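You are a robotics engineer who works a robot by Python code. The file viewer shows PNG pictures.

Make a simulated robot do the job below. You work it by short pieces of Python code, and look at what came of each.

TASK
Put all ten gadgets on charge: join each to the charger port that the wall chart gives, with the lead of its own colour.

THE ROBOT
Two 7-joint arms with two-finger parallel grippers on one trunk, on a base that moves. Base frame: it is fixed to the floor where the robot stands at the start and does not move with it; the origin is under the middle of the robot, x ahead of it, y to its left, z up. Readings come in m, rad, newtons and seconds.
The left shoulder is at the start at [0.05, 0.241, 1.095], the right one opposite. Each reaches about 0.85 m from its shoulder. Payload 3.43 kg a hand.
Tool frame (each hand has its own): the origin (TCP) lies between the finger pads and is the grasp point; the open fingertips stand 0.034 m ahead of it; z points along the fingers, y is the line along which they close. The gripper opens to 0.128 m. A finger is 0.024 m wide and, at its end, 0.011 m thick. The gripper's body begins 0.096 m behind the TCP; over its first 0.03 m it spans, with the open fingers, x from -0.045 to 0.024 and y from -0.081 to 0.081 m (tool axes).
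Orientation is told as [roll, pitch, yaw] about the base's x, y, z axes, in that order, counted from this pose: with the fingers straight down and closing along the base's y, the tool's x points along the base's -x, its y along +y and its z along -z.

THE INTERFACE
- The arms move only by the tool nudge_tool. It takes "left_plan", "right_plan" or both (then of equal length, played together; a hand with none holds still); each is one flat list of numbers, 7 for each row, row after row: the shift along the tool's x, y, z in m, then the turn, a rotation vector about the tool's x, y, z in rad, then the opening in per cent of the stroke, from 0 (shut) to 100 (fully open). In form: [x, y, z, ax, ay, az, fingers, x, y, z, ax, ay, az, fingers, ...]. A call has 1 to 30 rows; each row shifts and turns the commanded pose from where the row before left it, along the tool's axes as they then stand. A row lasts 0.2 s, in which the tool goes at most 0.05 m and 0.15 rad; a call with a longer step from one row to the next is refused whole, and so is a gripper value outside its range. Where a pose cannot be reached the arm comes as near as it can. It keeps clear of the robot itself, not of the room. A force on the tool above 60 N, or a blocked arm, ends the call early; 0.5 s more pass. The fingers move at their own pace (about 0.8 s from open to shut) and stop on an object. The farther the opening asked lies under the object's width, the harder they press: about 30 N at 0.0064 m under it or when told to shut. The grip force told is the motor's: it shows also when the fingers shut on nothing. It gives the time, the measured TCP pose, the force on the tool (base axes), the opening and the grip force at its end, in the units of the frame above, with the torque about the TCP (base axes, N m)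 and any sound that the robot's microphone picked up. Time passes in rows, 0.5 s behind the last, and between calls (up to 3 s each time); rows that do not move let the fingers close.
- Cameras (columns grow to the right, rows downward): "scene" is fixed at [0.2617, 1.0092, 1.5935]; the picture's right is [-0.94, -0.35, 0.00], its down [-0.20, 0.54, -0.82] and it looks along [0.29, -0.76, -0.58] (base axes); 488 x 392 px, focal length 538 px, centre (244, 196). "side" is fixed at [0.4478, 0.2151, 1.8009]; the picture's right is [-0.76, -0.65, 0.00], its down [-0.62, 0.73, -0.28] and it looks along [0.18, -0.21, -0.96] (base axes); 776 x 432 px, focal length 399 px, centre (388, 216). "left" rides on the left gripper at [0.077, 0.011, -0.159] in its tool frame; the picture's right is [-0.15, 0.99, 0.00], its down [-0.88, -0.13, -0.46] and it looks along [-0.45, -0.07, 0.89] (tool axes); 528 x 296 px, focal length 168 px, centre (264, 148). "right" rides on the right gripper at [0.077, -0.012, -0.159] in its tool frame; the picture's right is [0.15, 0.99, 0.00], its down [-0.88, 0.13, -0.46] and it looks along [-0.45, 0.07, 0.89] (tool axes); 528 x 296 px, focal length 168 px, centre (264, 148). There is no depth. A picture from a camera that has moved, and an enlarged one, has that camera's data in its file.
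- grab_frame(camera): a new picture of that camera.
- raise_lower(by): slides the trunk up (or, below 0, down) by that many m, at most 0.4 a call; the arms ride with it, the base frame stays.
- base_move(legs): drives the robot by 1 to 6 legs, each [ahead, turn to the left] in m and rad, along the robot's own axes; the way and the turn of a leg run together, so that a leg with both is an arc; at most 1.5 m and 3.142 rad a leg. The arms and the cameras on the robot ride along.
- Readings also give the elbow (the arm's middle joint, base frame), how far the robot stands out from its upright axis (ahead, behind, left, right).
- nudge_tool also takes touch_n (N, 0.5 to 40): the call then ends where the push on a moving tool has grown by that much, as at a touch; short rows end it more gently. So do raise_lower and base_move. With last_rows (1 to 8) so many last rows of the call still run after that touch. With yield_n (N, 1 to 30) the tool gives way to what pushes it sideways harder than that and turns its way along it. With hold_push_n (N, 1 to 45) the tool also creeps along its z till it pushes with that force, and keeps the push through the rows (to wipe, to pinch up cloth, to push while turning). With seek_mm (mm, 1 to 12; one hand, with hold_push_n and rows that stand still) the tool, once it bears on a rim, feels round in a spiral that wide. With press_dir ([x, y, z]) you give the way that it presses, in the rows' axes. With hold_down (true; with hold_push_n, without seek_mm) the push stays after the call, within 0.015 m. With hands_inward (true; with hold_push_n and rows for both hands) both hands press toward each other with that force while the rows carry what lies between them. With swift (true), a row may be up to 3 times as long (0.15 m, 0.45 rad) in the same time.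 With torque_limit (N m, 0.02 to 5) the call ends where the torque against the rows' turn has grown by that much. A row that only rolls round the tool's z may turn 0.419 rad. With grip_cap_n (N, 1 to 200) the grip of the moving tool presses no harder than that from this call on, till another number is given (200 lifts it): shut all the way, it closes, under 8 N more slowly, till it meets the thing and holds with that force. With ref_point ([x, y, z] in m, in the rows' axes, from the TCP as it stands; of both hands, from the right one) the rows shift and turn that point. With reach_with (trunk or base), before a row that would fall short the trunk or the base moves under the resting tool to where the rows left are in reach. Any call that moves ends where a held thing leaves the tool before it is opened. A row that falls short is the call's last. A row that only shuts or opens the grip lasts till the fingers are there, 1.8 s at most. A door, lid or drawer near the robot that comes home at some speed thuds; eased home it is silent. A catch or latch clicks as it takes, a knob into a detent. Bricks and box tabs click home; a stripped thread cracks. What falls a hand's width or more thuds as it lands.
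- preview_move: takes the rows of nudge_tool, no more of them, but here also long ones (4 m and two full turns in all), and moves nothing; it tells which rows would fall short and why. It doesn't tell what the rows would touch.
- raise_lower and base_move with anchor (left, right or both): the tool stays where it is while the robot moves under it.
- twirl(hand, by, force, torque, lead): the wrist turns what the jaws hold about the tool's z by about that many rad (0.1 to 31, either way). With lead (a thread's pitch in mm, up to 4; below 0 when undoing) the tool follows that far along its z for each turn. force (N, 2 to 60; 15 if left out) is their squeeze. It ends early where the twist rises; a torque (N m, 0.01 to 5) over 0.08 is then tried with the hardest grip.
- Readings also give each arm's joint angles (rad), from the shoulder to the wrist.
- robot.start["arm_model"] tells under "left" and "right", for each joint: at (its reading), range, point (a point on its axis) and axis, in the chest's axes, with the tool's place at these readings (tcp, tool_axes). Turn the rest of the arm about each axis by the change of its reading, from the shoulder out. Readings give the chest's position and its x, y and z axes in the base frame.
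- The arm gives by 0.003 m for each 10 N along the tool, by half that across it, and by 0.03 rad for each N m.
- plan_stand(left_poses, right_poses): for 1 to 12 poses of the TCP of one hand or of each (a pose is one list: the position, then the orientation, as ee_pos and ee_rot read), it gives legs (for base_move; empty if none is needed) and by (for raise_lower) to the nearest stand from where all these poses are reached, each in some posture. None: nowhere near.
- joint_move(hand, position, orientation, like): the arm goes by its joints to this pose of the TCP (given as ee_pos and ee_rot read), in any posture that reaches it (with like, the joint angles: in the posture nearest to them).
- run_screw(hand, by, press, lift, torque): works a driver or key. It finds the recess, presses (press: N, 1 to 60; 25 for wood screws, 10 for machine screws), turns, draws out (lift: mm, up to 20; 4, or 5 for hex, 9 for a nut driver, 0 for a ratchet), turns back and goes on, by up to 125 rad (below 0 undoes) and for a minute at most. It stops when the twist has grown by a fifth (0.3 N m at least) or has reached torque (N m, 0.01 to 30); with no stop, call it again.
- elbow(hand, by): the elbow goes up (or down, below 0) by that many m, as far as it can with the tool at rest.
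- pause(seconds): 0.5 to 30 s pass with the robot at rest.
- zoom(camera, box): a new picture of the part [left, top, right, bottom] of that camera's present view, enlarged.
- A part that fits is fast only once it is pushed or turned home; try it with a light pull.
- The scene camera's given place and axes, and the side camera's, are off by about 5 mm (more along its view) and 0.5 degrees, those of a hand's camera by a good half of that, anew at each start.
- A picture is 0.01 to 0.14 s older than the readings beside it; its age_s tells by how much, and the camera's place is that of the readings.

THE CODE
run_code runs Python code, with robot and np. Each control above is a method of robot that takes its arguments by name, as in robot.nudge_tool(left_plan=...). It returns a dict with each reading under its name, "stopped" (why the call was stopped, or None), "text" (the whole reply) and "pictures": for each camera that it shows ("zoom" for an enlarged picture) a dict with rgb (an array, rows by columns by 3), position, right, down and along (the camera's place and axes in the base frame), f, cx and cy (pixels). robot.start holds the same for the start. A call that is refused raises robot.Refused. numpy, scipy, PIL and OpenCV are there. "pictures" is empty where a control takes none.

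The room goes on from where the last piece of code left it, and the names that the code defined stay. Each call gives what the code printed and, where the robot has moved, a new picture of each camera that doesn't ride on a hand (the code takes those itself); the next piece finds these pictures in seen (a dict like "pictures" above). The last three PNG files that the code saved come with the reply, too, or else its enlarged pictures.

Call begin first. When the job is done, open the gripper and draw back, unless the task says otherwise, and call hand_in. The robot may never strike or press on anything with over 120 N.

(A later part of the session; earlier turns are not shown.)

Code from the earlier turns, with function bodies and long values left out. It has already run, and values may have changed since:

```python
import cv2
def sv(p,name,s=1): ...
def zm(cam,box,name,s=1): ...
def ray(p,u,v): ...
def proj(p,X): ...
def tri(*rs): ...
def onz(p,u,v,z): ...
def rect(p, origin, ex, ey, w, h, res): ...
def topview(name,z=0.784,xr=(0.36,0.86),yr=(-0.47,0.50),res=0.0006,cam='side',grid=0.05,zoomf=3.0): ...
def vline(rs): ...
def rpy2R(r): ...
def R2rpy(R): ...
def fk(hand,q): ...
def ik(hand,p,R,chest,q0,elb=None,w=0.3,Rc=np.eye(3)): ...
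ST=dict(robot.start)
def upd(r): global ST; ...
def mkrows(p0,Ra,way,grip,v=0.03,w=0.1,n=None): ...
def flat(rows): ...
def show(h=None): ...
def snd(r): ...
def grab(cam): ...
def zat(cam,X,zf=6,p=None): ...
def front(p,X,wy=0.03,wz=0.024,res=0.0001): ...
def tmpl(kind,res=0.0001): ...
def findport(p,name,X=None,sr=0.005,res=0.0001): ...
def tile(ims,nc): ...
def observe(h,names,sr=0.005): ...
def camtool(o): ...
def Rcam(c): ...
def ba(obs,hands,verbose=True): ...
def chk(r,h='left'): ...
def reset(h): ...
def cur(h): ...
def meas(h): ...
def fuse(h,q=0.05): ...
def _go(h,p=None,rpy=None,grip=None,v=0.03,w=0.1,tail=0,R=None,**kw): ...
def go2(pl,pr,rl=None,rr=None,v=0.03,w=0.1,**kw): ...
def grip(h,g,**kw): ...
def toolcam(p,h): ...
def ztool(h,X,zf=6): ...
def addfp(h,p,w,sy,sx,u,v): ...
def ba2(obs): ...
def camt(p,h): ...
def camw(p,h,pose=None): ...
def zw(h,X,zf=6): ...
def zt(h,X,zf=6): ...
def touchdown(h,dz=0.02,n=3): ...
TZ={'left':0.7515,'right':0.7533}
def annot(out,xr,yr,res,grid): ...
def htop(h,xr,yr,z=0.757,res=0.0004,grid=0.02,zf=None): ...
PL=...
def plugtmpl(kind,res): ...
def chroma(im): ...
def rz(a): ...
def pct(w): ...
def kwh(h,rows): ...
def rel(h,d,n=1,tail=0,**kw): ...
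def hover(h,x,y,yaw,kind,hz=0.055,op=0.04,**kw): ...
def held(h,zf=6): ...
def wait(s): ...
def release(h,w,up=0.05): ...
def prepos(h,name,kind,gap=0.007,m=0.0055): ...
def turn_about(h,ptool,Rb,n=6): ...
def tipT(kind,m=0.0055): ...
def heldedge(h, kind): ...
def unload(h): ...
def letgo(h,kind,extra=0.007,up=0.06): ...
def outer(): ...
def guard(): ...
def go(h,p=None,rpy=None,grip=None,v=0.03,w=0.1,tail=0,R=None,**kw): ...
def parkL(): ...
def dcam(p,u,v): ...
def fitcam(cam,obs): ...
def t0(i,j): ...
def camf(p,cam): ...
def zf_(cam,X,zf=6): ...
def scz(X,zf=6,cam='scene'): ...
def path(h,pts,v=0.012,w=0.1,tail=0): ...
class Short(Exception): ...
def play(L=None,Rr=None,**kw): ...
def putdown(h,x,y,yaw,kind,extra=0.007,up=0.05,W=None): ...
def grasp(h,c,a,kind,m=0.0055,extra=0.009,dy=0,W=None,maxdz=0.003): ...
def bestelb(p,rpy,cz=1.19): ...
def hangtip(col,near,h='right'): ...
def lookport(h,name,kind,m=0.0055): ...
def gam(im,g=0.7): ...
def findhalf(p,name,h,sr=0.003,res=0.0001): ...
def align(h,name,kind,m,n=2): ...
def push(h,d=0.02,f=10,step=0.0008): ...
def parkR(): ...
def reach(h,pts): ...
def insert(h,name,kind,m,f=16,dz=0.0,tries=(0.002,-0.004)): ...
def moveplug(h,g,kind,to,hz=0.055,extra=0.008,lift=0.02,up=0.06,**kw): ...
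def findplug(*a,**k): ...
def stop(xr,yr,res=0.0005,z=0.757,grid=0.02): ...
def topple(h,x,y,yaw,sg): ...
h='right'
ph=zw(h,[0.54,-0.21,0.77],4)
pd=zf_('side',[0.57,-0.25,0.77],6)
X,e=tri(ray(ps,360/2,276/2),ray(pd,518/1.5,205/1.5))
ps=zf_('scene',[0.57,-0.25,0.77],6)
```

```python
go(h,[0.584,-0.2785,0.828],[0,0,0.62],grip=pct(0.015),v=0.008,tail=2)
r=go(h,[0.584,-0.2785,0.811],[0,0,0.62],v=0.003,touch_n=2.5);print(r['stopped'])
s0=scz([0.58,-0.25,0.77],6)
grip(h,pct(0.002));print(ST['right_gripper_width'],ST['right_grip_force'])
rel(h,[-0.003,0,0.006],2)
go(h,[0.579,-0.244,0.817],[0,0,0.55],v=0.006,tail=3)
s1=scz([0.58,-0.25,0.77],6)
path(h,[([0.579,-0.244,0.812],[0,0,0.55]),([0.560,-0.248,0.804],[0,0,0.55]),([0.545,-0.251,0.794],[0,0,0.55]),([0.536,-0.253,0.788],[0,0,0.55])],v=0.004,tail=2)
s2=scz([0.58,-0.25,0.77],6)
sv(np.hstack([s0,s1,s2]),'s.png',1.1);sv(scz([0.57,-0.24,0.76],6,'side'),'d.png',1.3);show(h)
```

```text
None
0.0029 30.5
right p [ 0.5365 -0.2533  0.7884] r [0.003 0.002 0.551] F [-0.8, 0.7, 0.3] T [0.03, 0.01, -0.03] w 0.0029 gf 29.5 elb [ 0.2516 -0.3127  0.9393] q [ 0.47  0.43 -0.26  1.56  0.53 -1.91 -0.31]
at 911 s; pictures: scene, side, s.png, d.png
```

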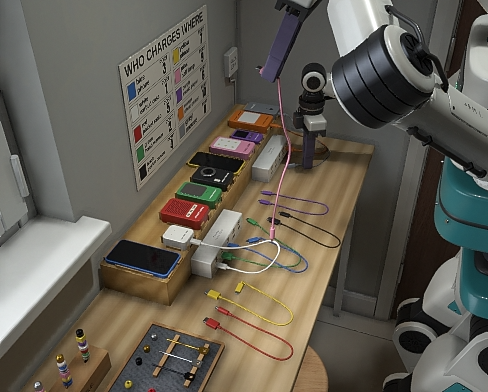

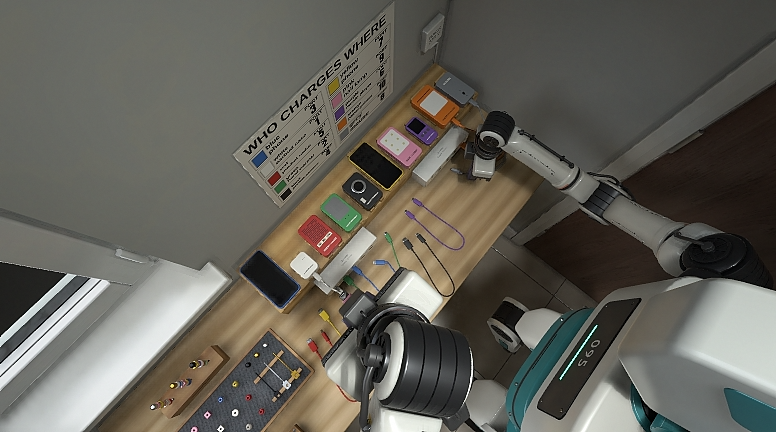

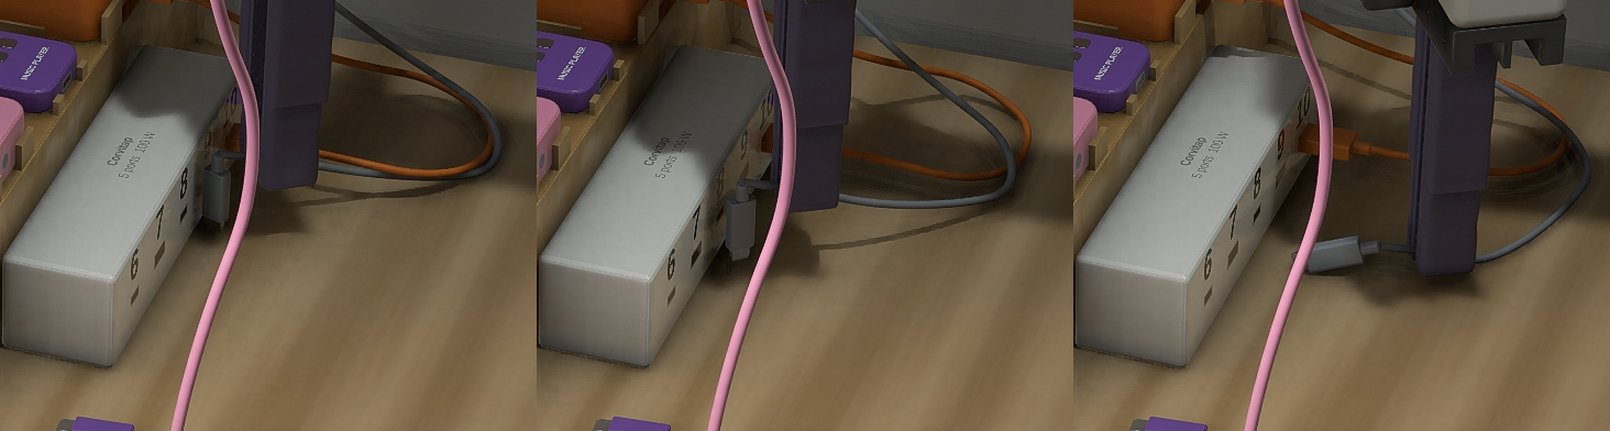

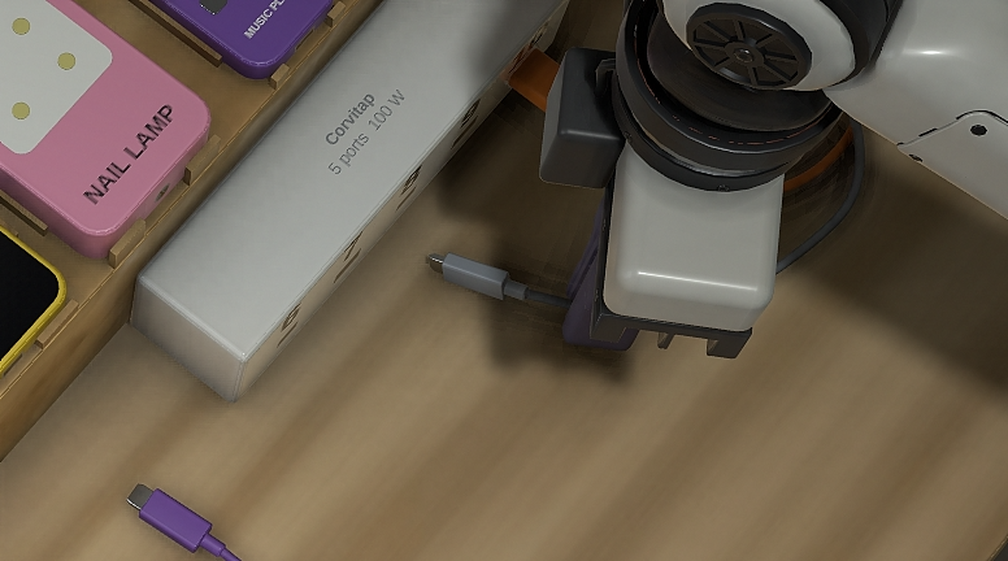

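```python
def rollto(h,K,roll,yaw,d=0.029,**kw):
    R=rpy2R([roll,0,yaw]);return go(h,np.array(K)-R@[0,0,d],[roll,0,yaw],v=0.004,w=0.05,**kw)
K=cur(h)[0]+cur(h)[1]@[0,0,0.029];print(K)
R=rpy2R([0.35,0,0.55]);reach(h,[(K+[0,0,0.003]-R@[0,0,0.029],[0.35,0,0.55])])
rollto(h,K+[0.002,-0.004,0.0015],0.18,0.55,tail=1);print(outer(),ST['right_elbow'])
s1=scz([0.57,-0.24,0.76],6,'side')
if outer()>-0.43:
    rollto(h,K+[0.004,-0.008,0.003],0.36,0.55,tail=2);print(outer(),ST['right_elbow'])
s2=scz([0.57,-0.24,0.76],6,'side')
sv(np.hstack([s1,s2]),'d.png',1);sv(scz([0.58,-0.25,0.77],6),'s.png',1.5);show(h)
```

```text
[ 0.5361 -0.2531  0.7591]
every row is in reach
-0.3871 [0.2696, -0.3269, 0.9609]
-0.4051 [0.2884, -0.3379, 0.9824]
right p [ 0.5449 -0.2679  0.7916] r [ 0.356 -0.002  0.55 ] F [0.8, 0.1, -0.1] T [-0.01, 0.0, 0.02] w 0.0027 gf 29.8 elb [ 0.2884 -0.3379  0.9824] q [ 0.66  0.55 -0.33  1.17  0.96 -1.87 -0.43]
at 917 s; pictures: scene, side, d.png, s.png
```

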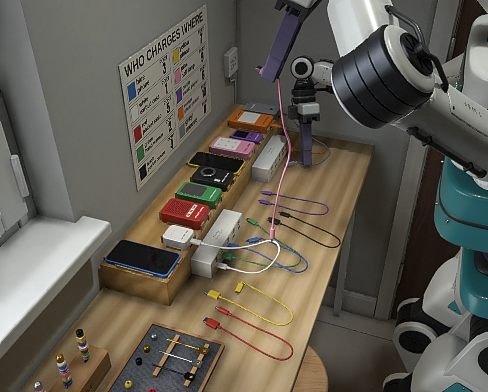

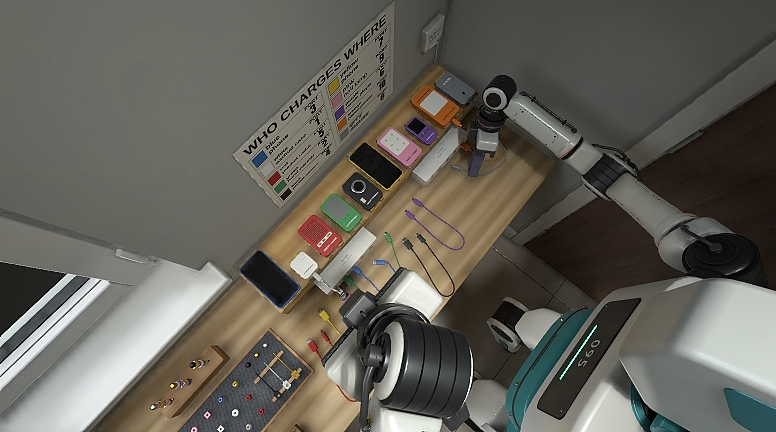

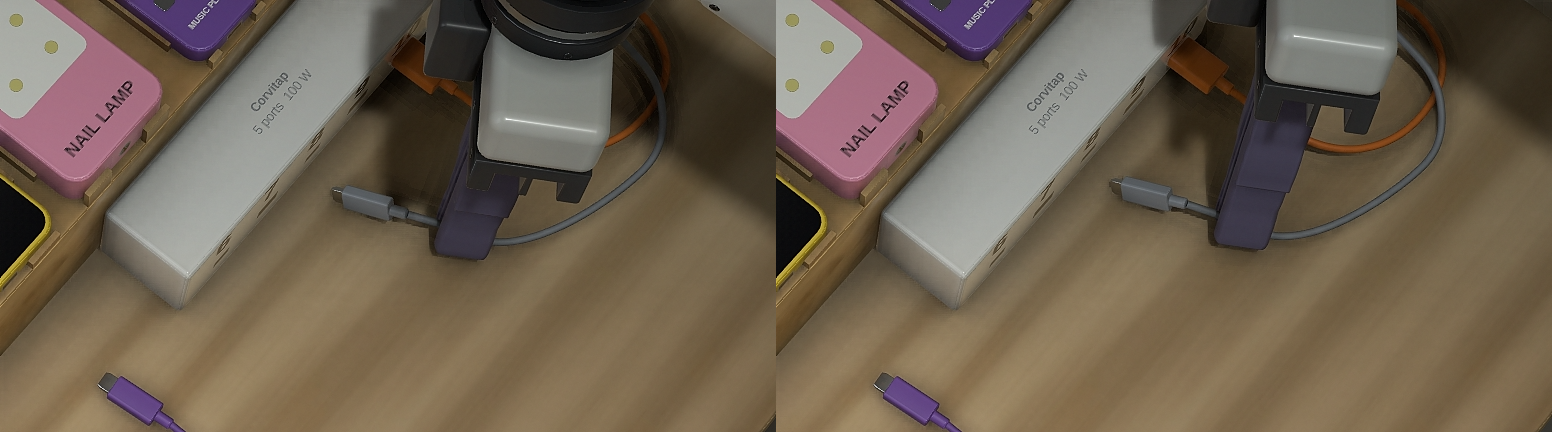

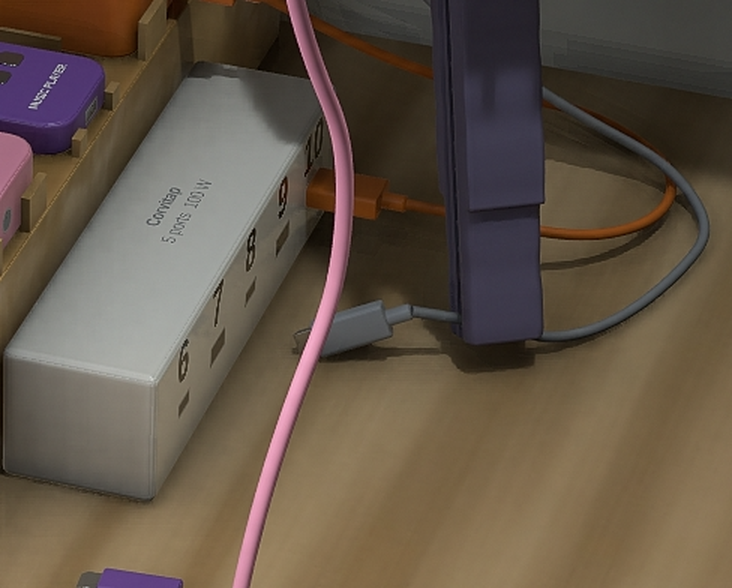

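```python
K=cur(h)[0]+cur(h)[1]@[0,0,0.029];print(K)
def pivot(h,K,rpy,d=0.029,**kw):
    R=rpy2R(rpy);return go(h,np.array(K)-R@[0,0,d],rpy,v=0.004,w=0.04,**kw)
rp=[0.40,0.22,0.55]
if reach(h,[(K+[0,0,0.001]-rpy2R(rp)@[0,0,0.029],rp)]):
    pivot(h,K+[-0.002,-0.001,0.0005],rp,tail=2,touch_n=3);print(outer(),ST['right_elbow'])
sv(scz([0.57,-0.24,0.76],6,'side'),'d.png',1.3);sv(scz([0.58,-0.25,0.77],6),'s.png',1.5);show(h)
```

```text
[ 0.54   -0.2607  0.7626]
every row is in reach
-0.3751 [0.3366, -0.3116, 1.0147]
right p [ 0.5487 -0.2676  0.7883] r [0.394 0.219 0.549] F [0.2, -0.6, 1.0] T [0.0, -0.01, 0.0] w 0.0027 gf 30.0 elb [ 0.3366 -0.3116  1.0147] q [ 0.86  0.44 -0.46  0.83  0.87 -1.96 -0.44]
at 923 s; pictures: scene, side, d.png, s.png
```

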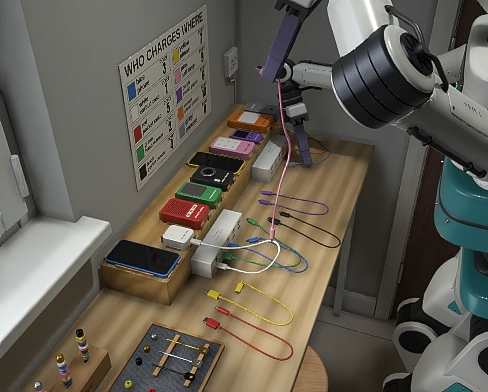

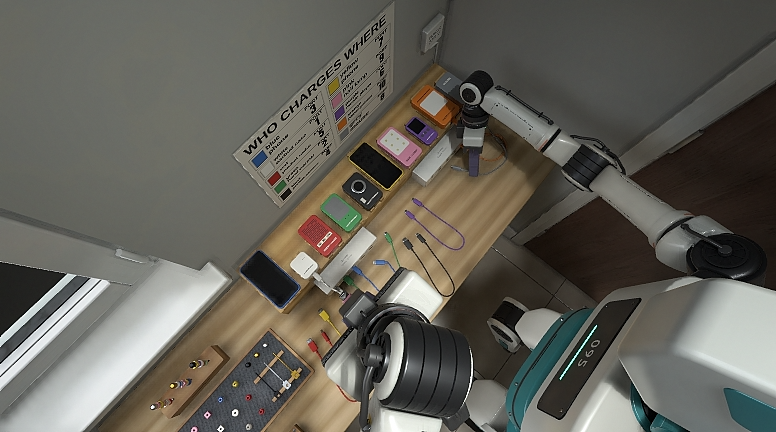

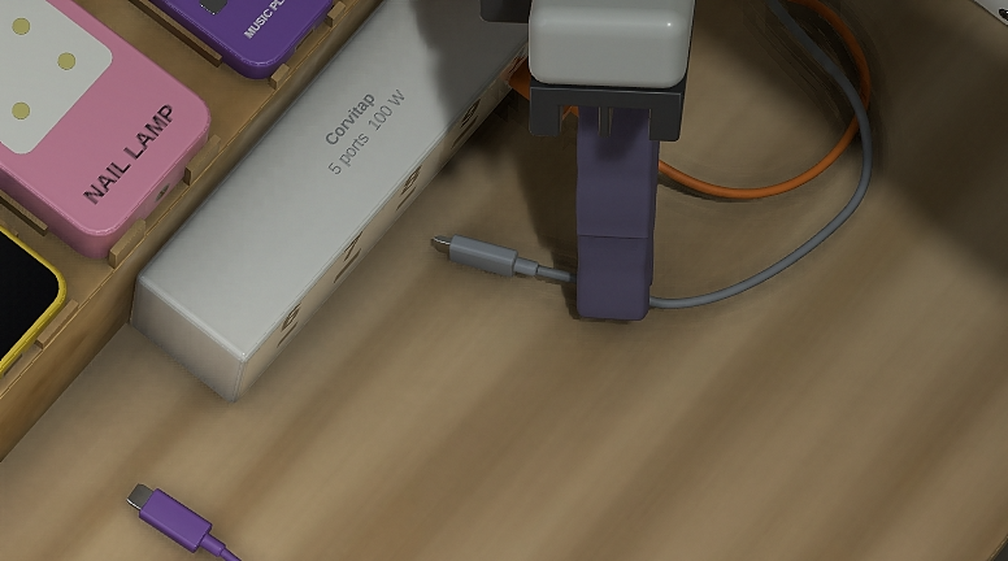

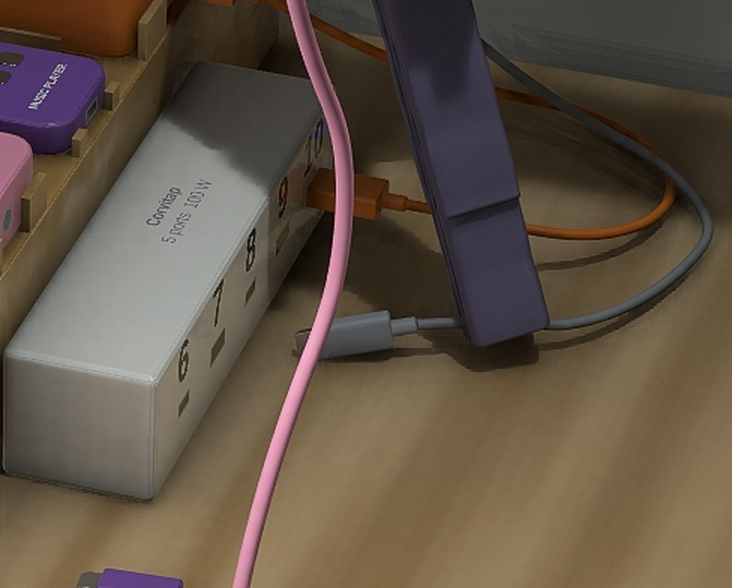

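```python
pivot(h,[0.534,-0.257,0.7605],[0.15,0.1,0.55])
pivot(h,[0.524,-0.255,0.7585],[0,0.05,0.55],tail=1,touch_n=3)
for w_ in (0.008,0.016,0.026,0.04): grip(h,pct(w_))
im2=gam(held(h));s0=scz([0.58,-0.25,0.77],6)
rel(h,[0,0,0.05],8,tail=3)
sv(gam(htop(h,[0.50,0.63],[-0.31,-0.18],res=0.00025)),'top.png');sv(im2,'v.png');sv(np.hstack([s0,scz([0.58,-0.25,0.77],6)]),'s.png',1.5);show(h)
```

```text
right p [ 0.5259 -0.2541  0.8364] r [-0.001  0.047  0.545] F [0.8, 0.1, -0.2] T [0.0, 0.0, -0.02] w 0.0403 gf 0.1 elb [ 0.276  -0.3806  1.0087] q [ 0.68  0.71 -0.62  1.64  0.93 -1.88 -0.02]
at 938 s; pictures: scene, side, top.png, v.png, s.png
```

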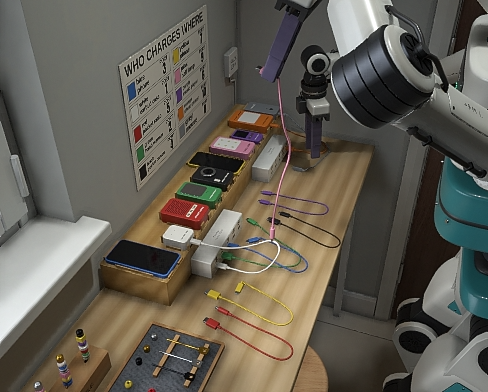

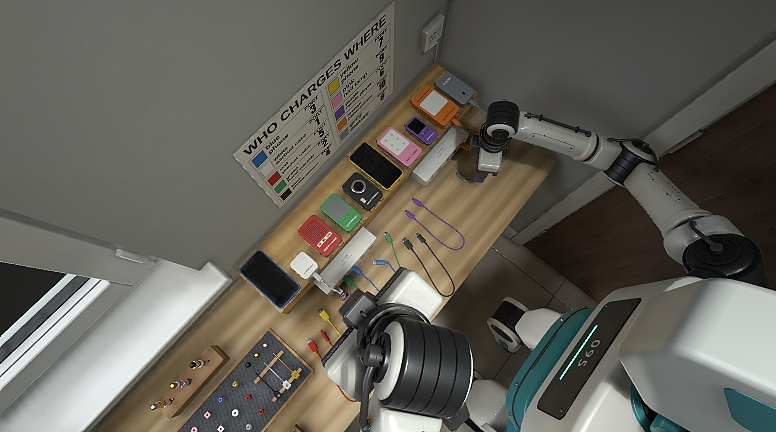

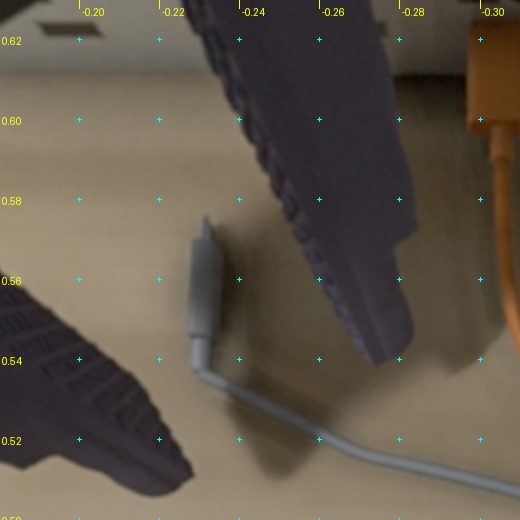

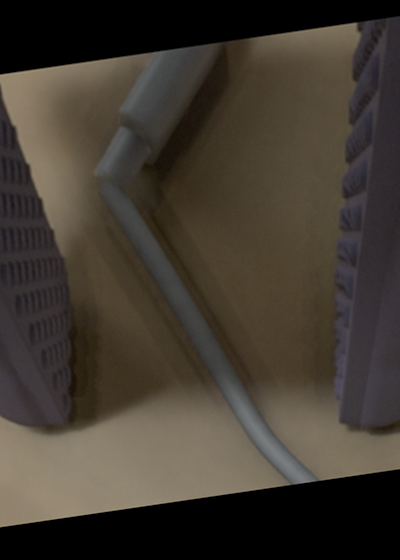

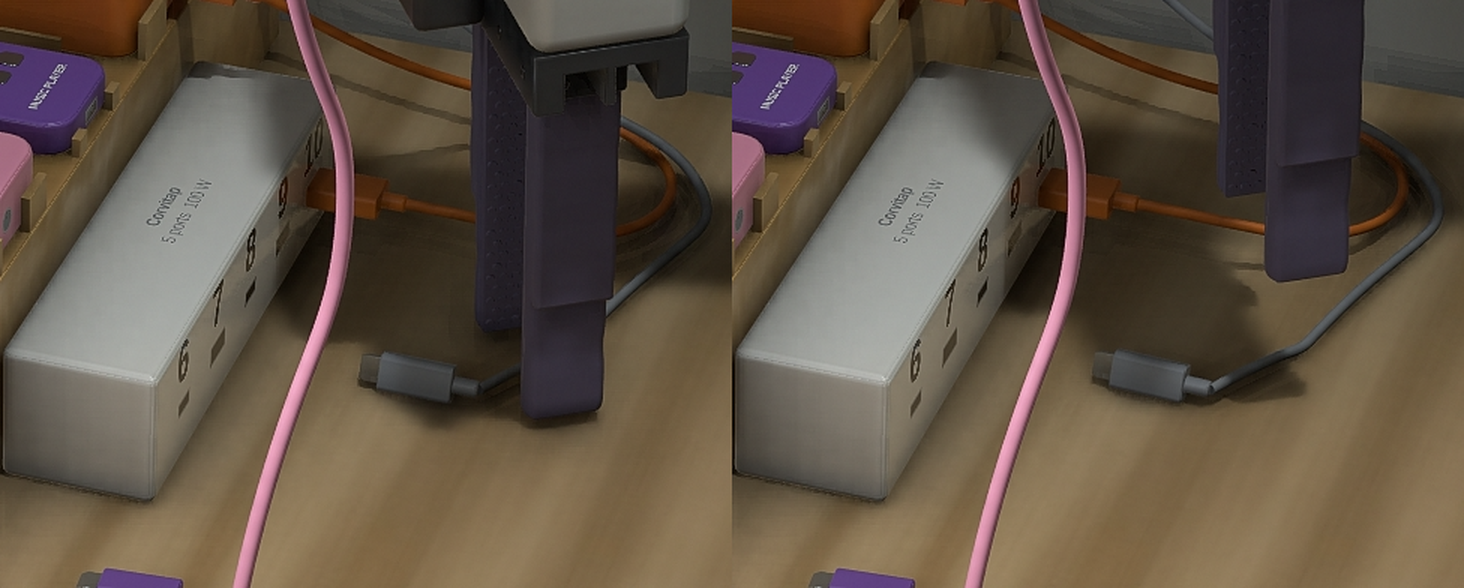

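```python
def pressroll(h,x,y,yaw,sg,kind='C'):
    g=PL[kind];n=rz(yaw)@[0,sg,0];z0=TZ[h]+0.034+g['W'];k=g['W']/0.0115
    go(h,np.array([x,y,z0+0.02])+n*0.003,[0,0,yaw],grip=0,v=0.015,tail=3)
    go(h,np.array([x,y,z0+0.005])+n*0.003,[0,0,yaw],v=0.006)
    r=rel(h,[0,0,-0.009],12,touch_n=2);print('touch',ST[h+'_ee_pos'][2]-z0,bool(r['stopped']),ST[h+'_force'])
    if not r['stopped']: return False
    P=cur(h)[0]
    path(h,[(P+n*a*k+[0,0,b*k],[0,0,yaw]) for a,b in[(0.003,0.0006),(0.006,0.0008),(0.009,0.0003),(0.012,-0.0008),(0.015,-0.003),(0.0165,-0.005)]],v=0.002,tail=2)
    print(ST[h+'_force'],ST[h+'_ee_pos'][2]-z0)
    rel(h,[0,0,0.006],4);rel(h,[0,0,0.045],4);return True
guard()
pressroll(h,0.557,-0.2315,-0.05,-1)
grip(h,pct(0.035))
sv(gam(htop(h,[0.50,0.63],[-0.31,-0.18],res=0.00025)),'top.png');sv(scz([0.58,-0.25,0.77],6),'s.png',1.5);show(h)
```

```text
touch -0.0011999999999999789 True [0.2, 0.1, -0.9]
  est off right [-0.0017  0.0012  0.0055] [-0.001 -0.001 -0.003]
[-4.6, 0.8, 9.5] -0.0006999999999999229
right p [ 0.5547 -0.2516  0.8409] r [ 0.     0.    -0.052] F [-0.5, 0.2, 0.6] T [-0.01, 0.0, 0.01] w 0.035 gf 0.1 elb [ 0.288  -0.3607  0.9977] q [ 0.7   0.62 -0.54  1.55  0.84 -1.89  0.48]
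at 955 s; pictures: scene, side, top.png, s.png
```

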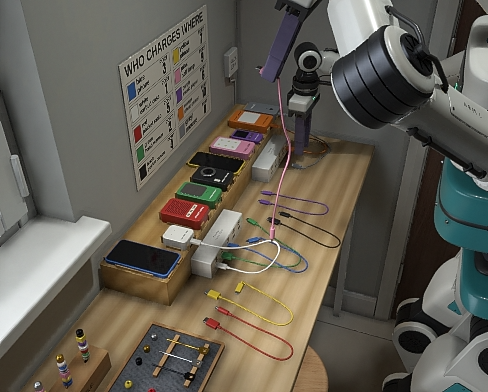

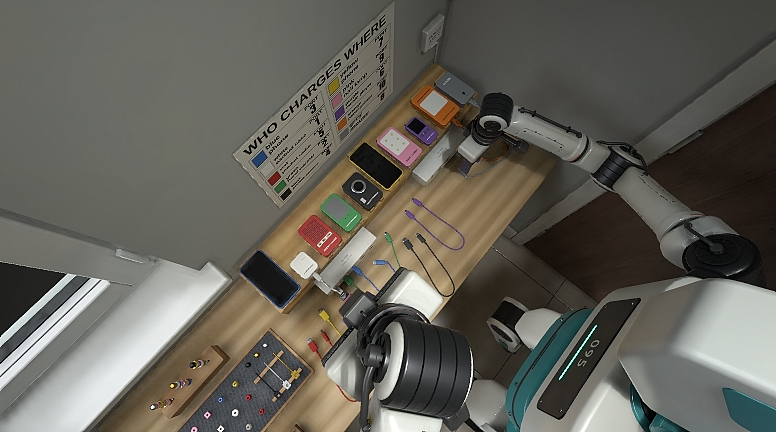

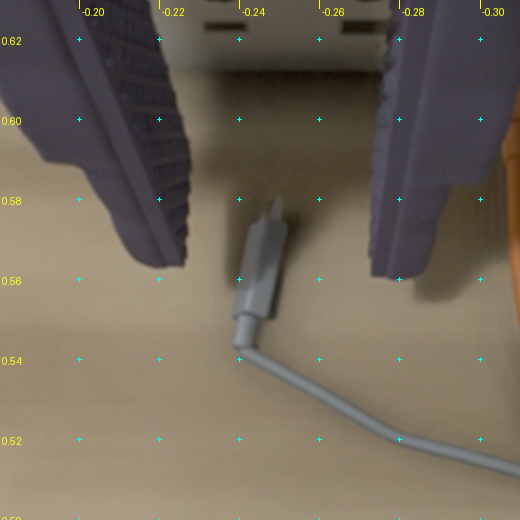

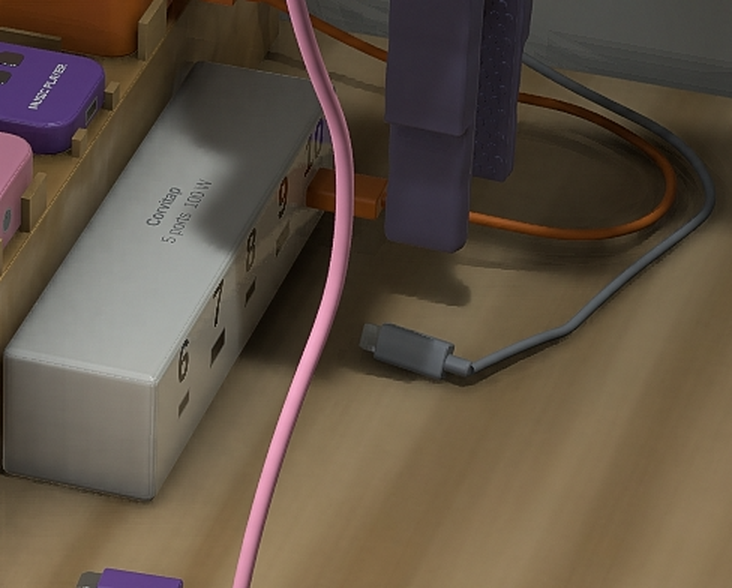

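```python
def topple2(h,x,y,yaw,sg,kind='C'):
    zt_=TZ[h]+0.034-0.001;n=rz(yaw)@[0,sg,0];op=0.036
    P=np.array([x,y,zt_])+n*(op/2-PL[kind]['H']/2-0.003)
    go(h,P+[0,0,0.03],[0,0,yaw],grip=pct(op),tail=2)
    r=go(h,P+[0,0,0.0045],[0,0,yaw],v=0.003,touch_n=2.5)
    if not r['stopped']:
        path(h,[(P+n*0.003+[0,0,0.0055],[0,0,yaw]),(P+n*0.011+[0,0,0.0105],[0,0,yaw]),(P+n*0.016+[0,0,0.0095],[0,0,yaw])],v=0.0015,tail=2)
    rel(h,[0,0,0.048],4,tail=2)
topple2(h,0.5625,-0.2455,-0.17,-1)
sv(gam(htop(h,[0.50,0.63],[-0.32,-0.19],res=0.00025)),'top.png');sv(scz([0.58,-0.25,0.77],6),'s.png',1.5);show(h)
```

```text
right p [ 0.5587 -0.2728  0.8406] r [ 0.001  0.    -0.171] F [0.7, -0.6, -0.3] T [-0.03, 0.01, 0.02] w 0.0358 gf 0.1 elb [ 0.2837 -0.359   0.9928] q [ 0.67  0.61 -0.45  1.52  0.8  -1.9   0.52]
at 964 s; pictures: scene, side, top.png, s.png
```

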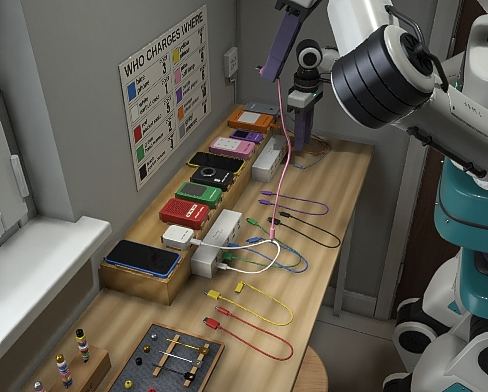

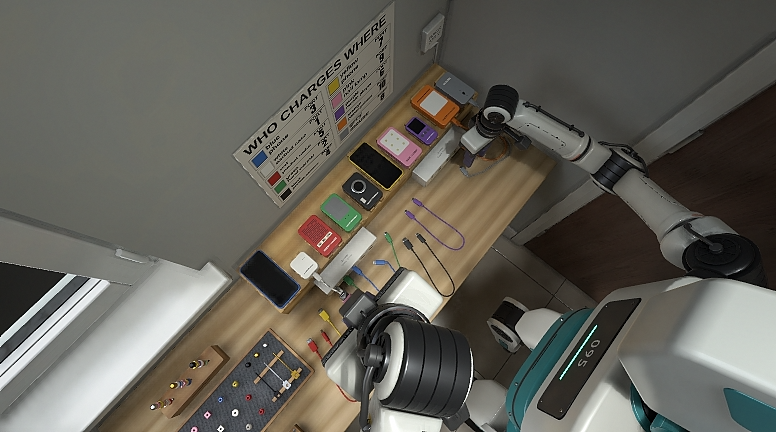

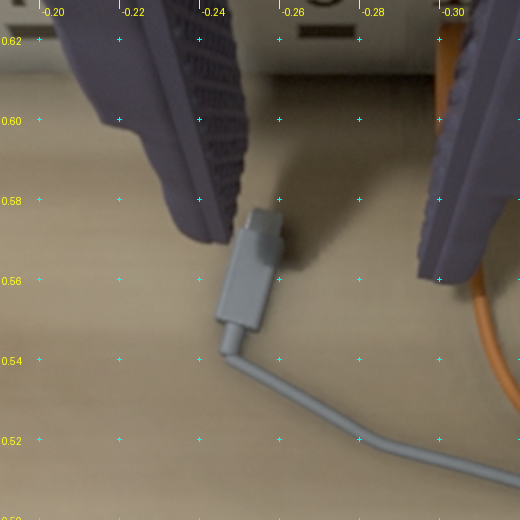

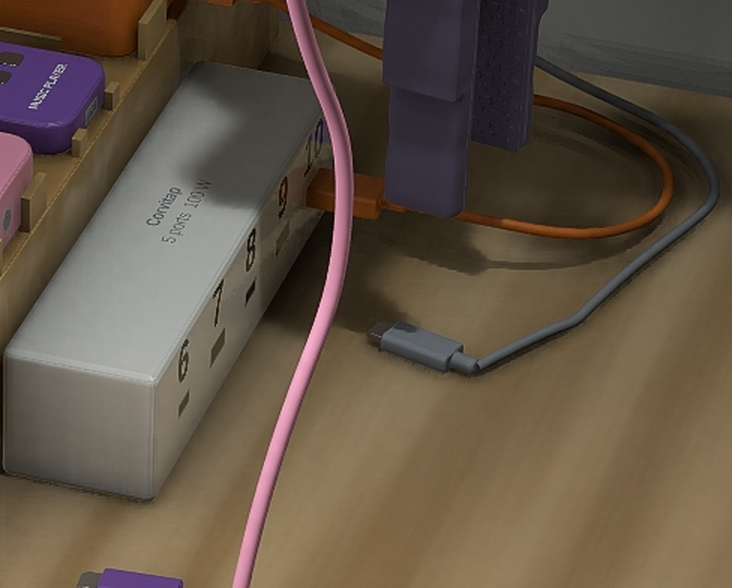

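```python
c,a,v=hover(h,0.560,-0.2525,-0.22,'C',op=0.035)
assert findplug.last>0.7
assert grasp(h,c,a,'C')
rel(h,[0,0,0.017],3)
go(h,prepos(h,'P8','C',0.025),[0,0,0],v=0.008,tail=1)
XS=heldedge(h,'C');m=-XS-0.012;print('m',m)
mm=m if 0.004<m<0.007 else 0.0055
im0=gam(held(h))
ok,A=insert(h,'P8','C',mm)
sv(gam(A),'a.png');sv(np.hstack([cv2.resize(v,(416,560)),im0,gam(held(h))]),'v.png');show(h)
```

```text
plug [ 0.5728 -0.2548] -0.27 1.04
grasp: touch dz -0.0017 width 0.0111 force 29.9 [0.4, -0.8, 1.8]
m 0.009499999999999998
align dy -0.0005 dz -0.0013 s 0.40
align dy -0.0006 dz -0.0015 s 0.41
align dy 0.0007 dz -0.0004 s 0.39
  est off right [-0.0062  0.001   0.0011] [0.0002 0.0171 0.0008]
   heard: snap
push: went [0.0134 0.001  0.0011] F [-13.3, 0.9, 5.3] ['heard: snap'] no stop
right p [ 0.598  -0.2365  0.8027] r [ 0.     0.016 -0.001] F [-13.3, 0.9, 5.3] T [-0.06, 0.38, 0.0] w 0.0111 gf 30.1 elb [ 0.315  -0.3183  0.9927] q [ 0.76  0.46 -0.55  1.25  0.71 -1.79  0.31]
at 983 s; pictures: scene, side, a.png, v.png
```

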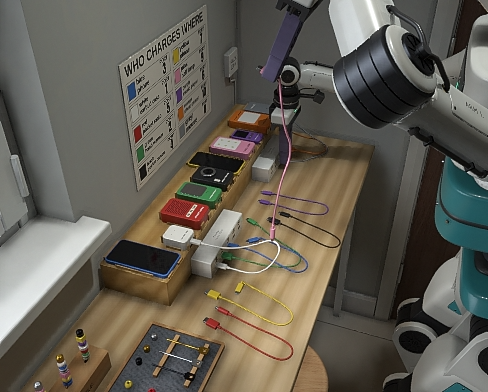

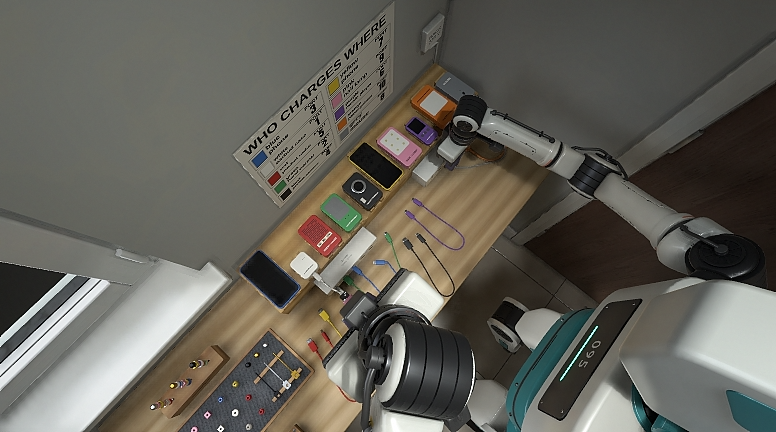

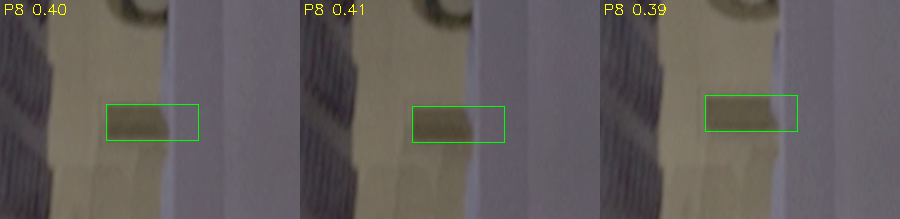

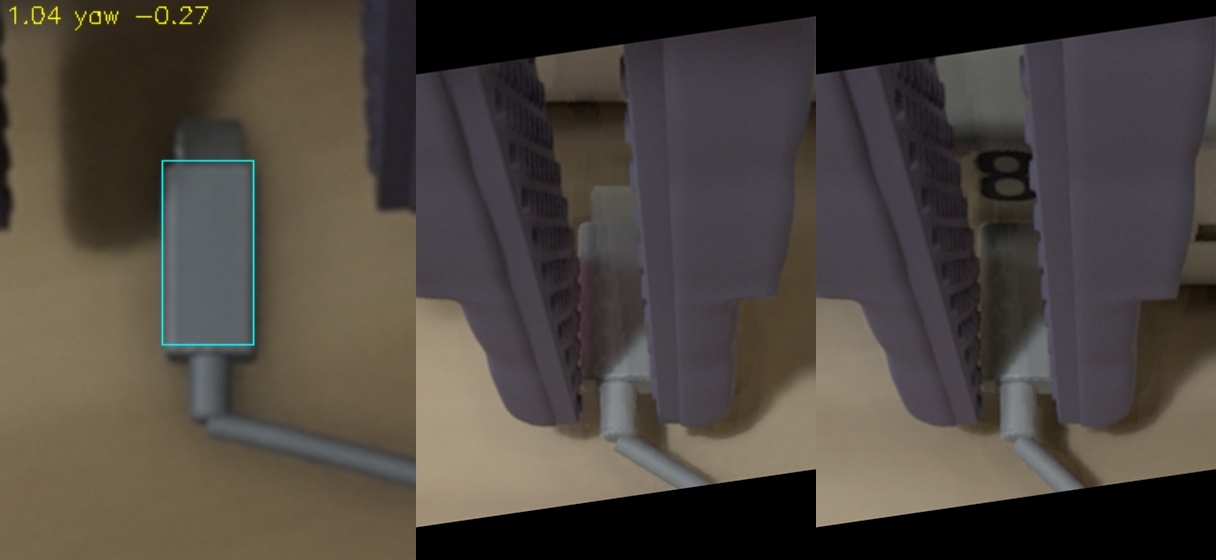

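```python
im=letgo(h,'C',up=0.06)
sv(gam(htop(h,[0.46,0.68],[-0.42,-0.15],res=0.0004,z=0.77)),'top.png')
go(h,[0.60,-0.094,0.87],[0,0,0])
sv(gam(im),'v.png');sv(scz([0.57,-0.27,0.78],4.5),'s.png',1.8);show(h)
```

```text
unloaded [0.1, 0.4, 0.0] [0.5971, -0.2363, 0.8026]
right p [ 0.5983 -0.094   0.87  ] r [-0.002 -0.001 -0.002] F [0.1, -0.7, 0.2] T [0.04, -0.02, 0.0] w 0.0187 gf 0.2 elb [ 0.3635 -0.2662  1.0256] q [ 0.97  0.3  -0.81  1.33  0.85 -1.88  0.68]
at 992 s; pictures: scene, side, top.png, v.png, s.png
```

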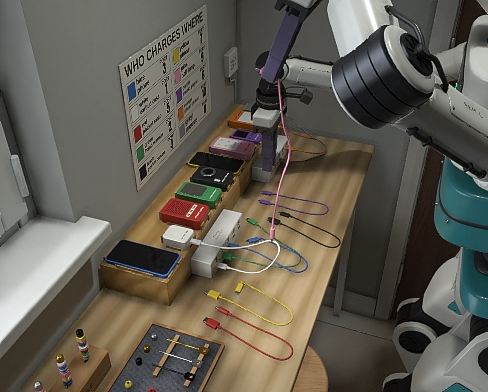

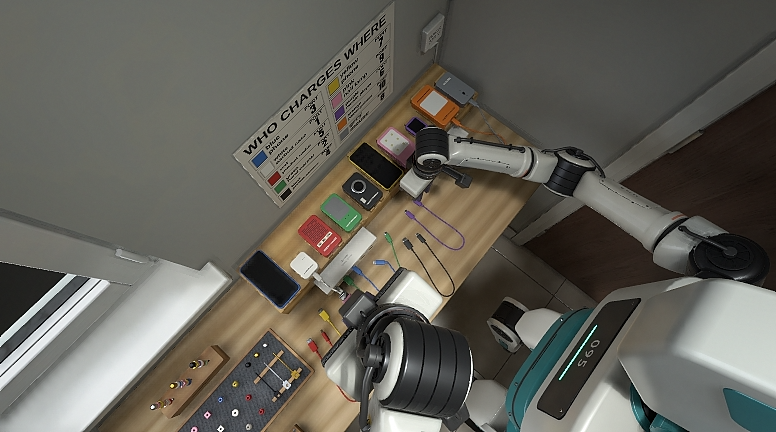

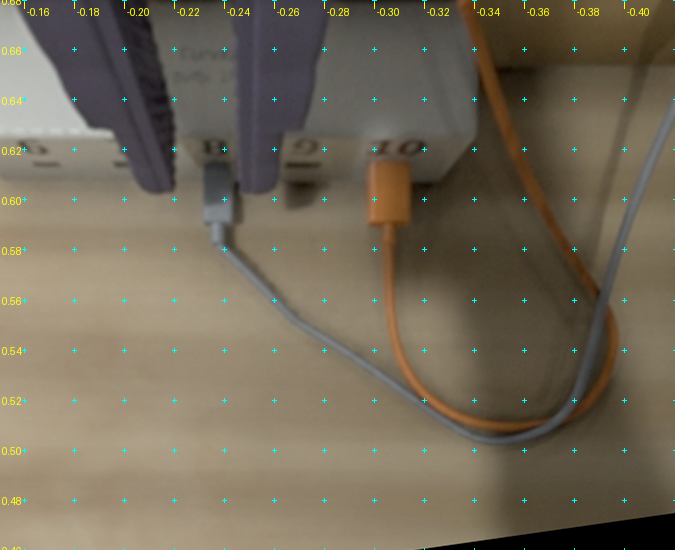

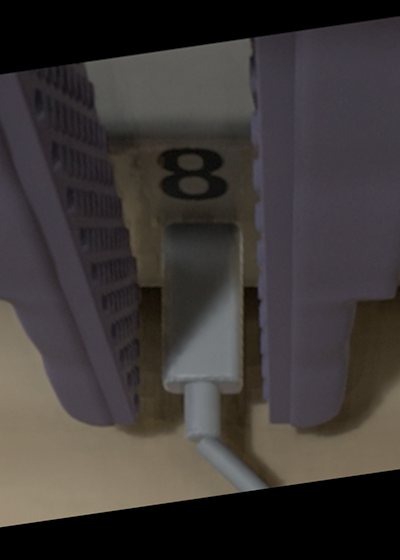

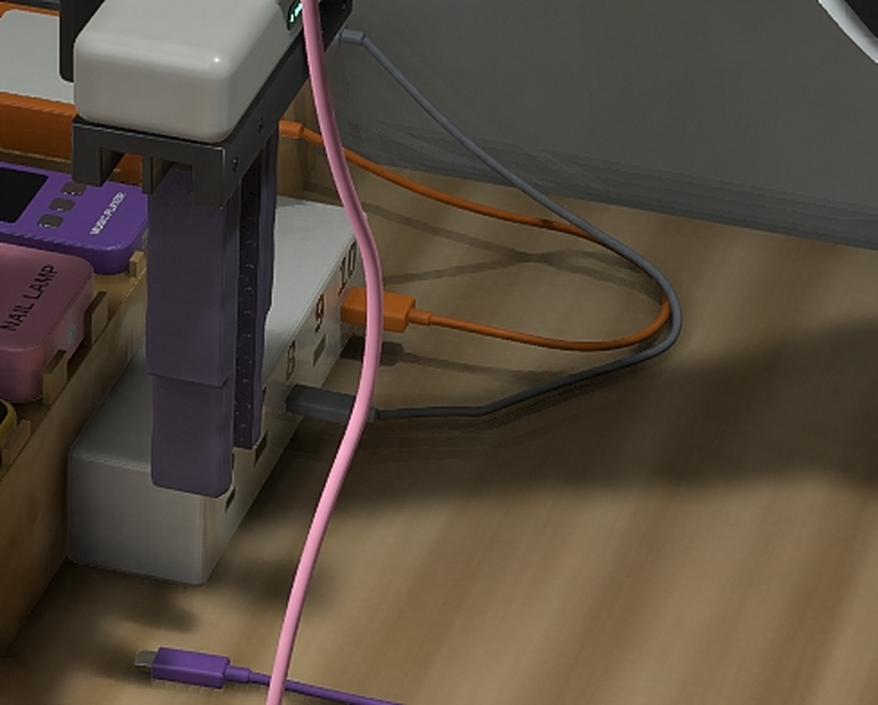

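```python
v=moveplug(h,(0.603,-0.094,0.03),'C',(0.54,-0.208,0.0),op=0.03)
sv(v,'v.png');sv(gam(htop(h,[0.40,0.66],[-0.30,-0.0],res=0.0004)),'top.png');sv(scz([0.55,-0.15,0.76],4),'s.png',1.5);show(h)
```

```text
plug [ 0.6156 -0.0937] 0.1 1.25
grasp: touch dz -0.0002 width 0.0111 force 30.3 [-0.3, 0.1, 0.6]
putdown dz -0.0015 True
right p [ 0.5391 -0.2061  0.8453] r [-0.001 -0.002 -0.005] F [1.3, -0.1, -0.7] T [-0.04, 0.03, 0.01] w 0.0177 gf 0.1 elb [ 0.2863 -0.3219  0.9688] q [ 0.61  0.46 -0.42  1.65  0.68 -2.01  0.46]
at 1013 s; pictures: scene, side, v.png, top.png, s.png
```

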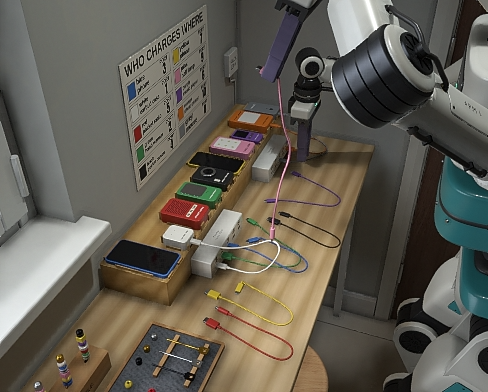

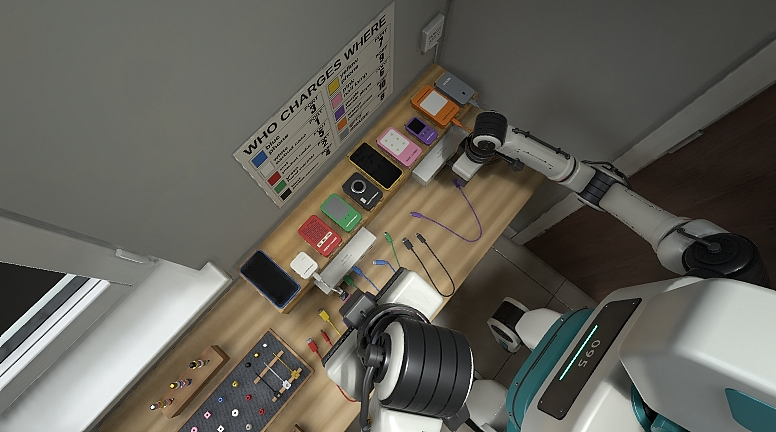

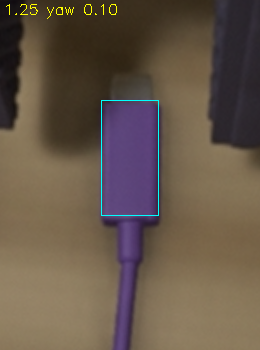

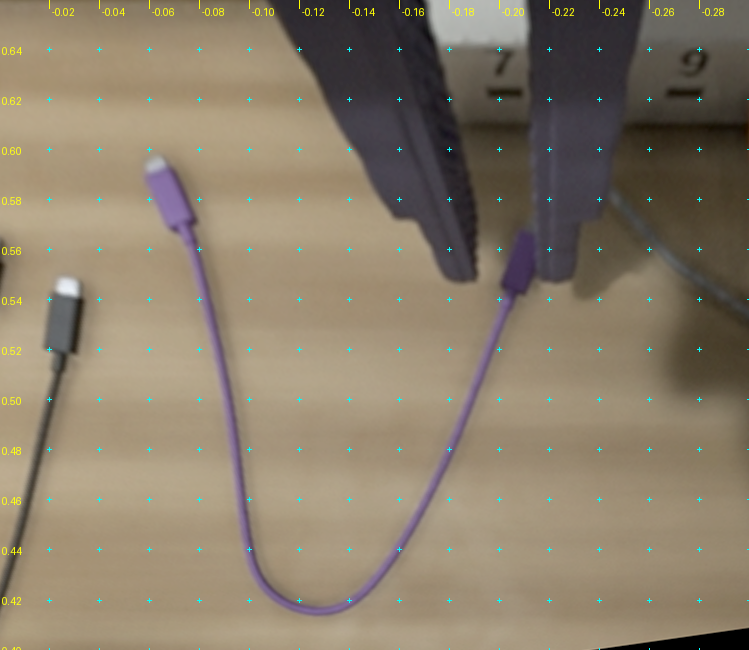

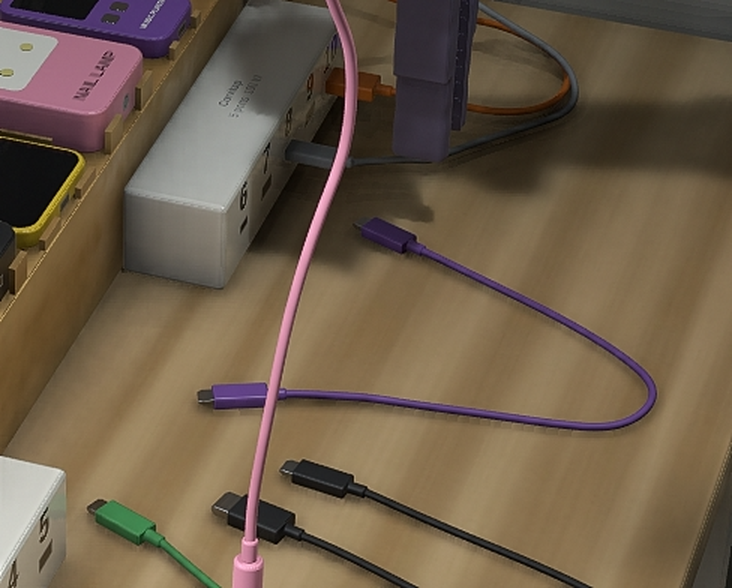

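```python
c,a,v=hover(h,0.580,-0.068,0.45,'C',op=0.03)
assert findplug.last>0.7
assert grasp(h,c,a,'C')
rel(h,[0,0,0.017],3)
z_=cur(h)[0][2]
go(h,[0.545,-0.12,z_],[0,0,0.2],v=0.008)
go(h,[0.555,-0.165,z_],[0,0,0.0],v=0.008)
go(h,prepos(h,'P6','C',0.025),[0,0,0],v=0.008,tail=1)
XS=heldedge(h,'C');m=-XS-0.012;print('m',m)
mm=m if 0.004<m<0.007 else 0.0055
im0=gam(held(h))
sv(np.hstack([cv2.resize(v,(416,560)),im0]),'v.png');sv(gam(htop(h,[0.42,0.66],[-0.32,-0.08],res=0.0004)),'top.png');sv(scz([0.55,-0.19,0.76],5),'s.png',1.5);show(h)
```

```text
plug [ 0.592  -0.0616] 0.43 1.23
grasp: touch dz -0.0017 width 0.0109 force 30.7 [0.0, 0.2, -0.1]
m 0.006499999999999999
right p [ 0.5654 -0.1695  0.8016] r [ 0.002  0.001 -0.001] F [0.1, 0.4, 0.3] T [0.0, -0.01, 0.0] w 0.0109 gf 30.1 elb [ 0.3117 -0.3208  0.9901] q [ 0.75  0.49 -0.74  1.46  0.82 -1.77  0.58]
at 1029 s; pictures: scene, side, v.png, top.png, s.png
```

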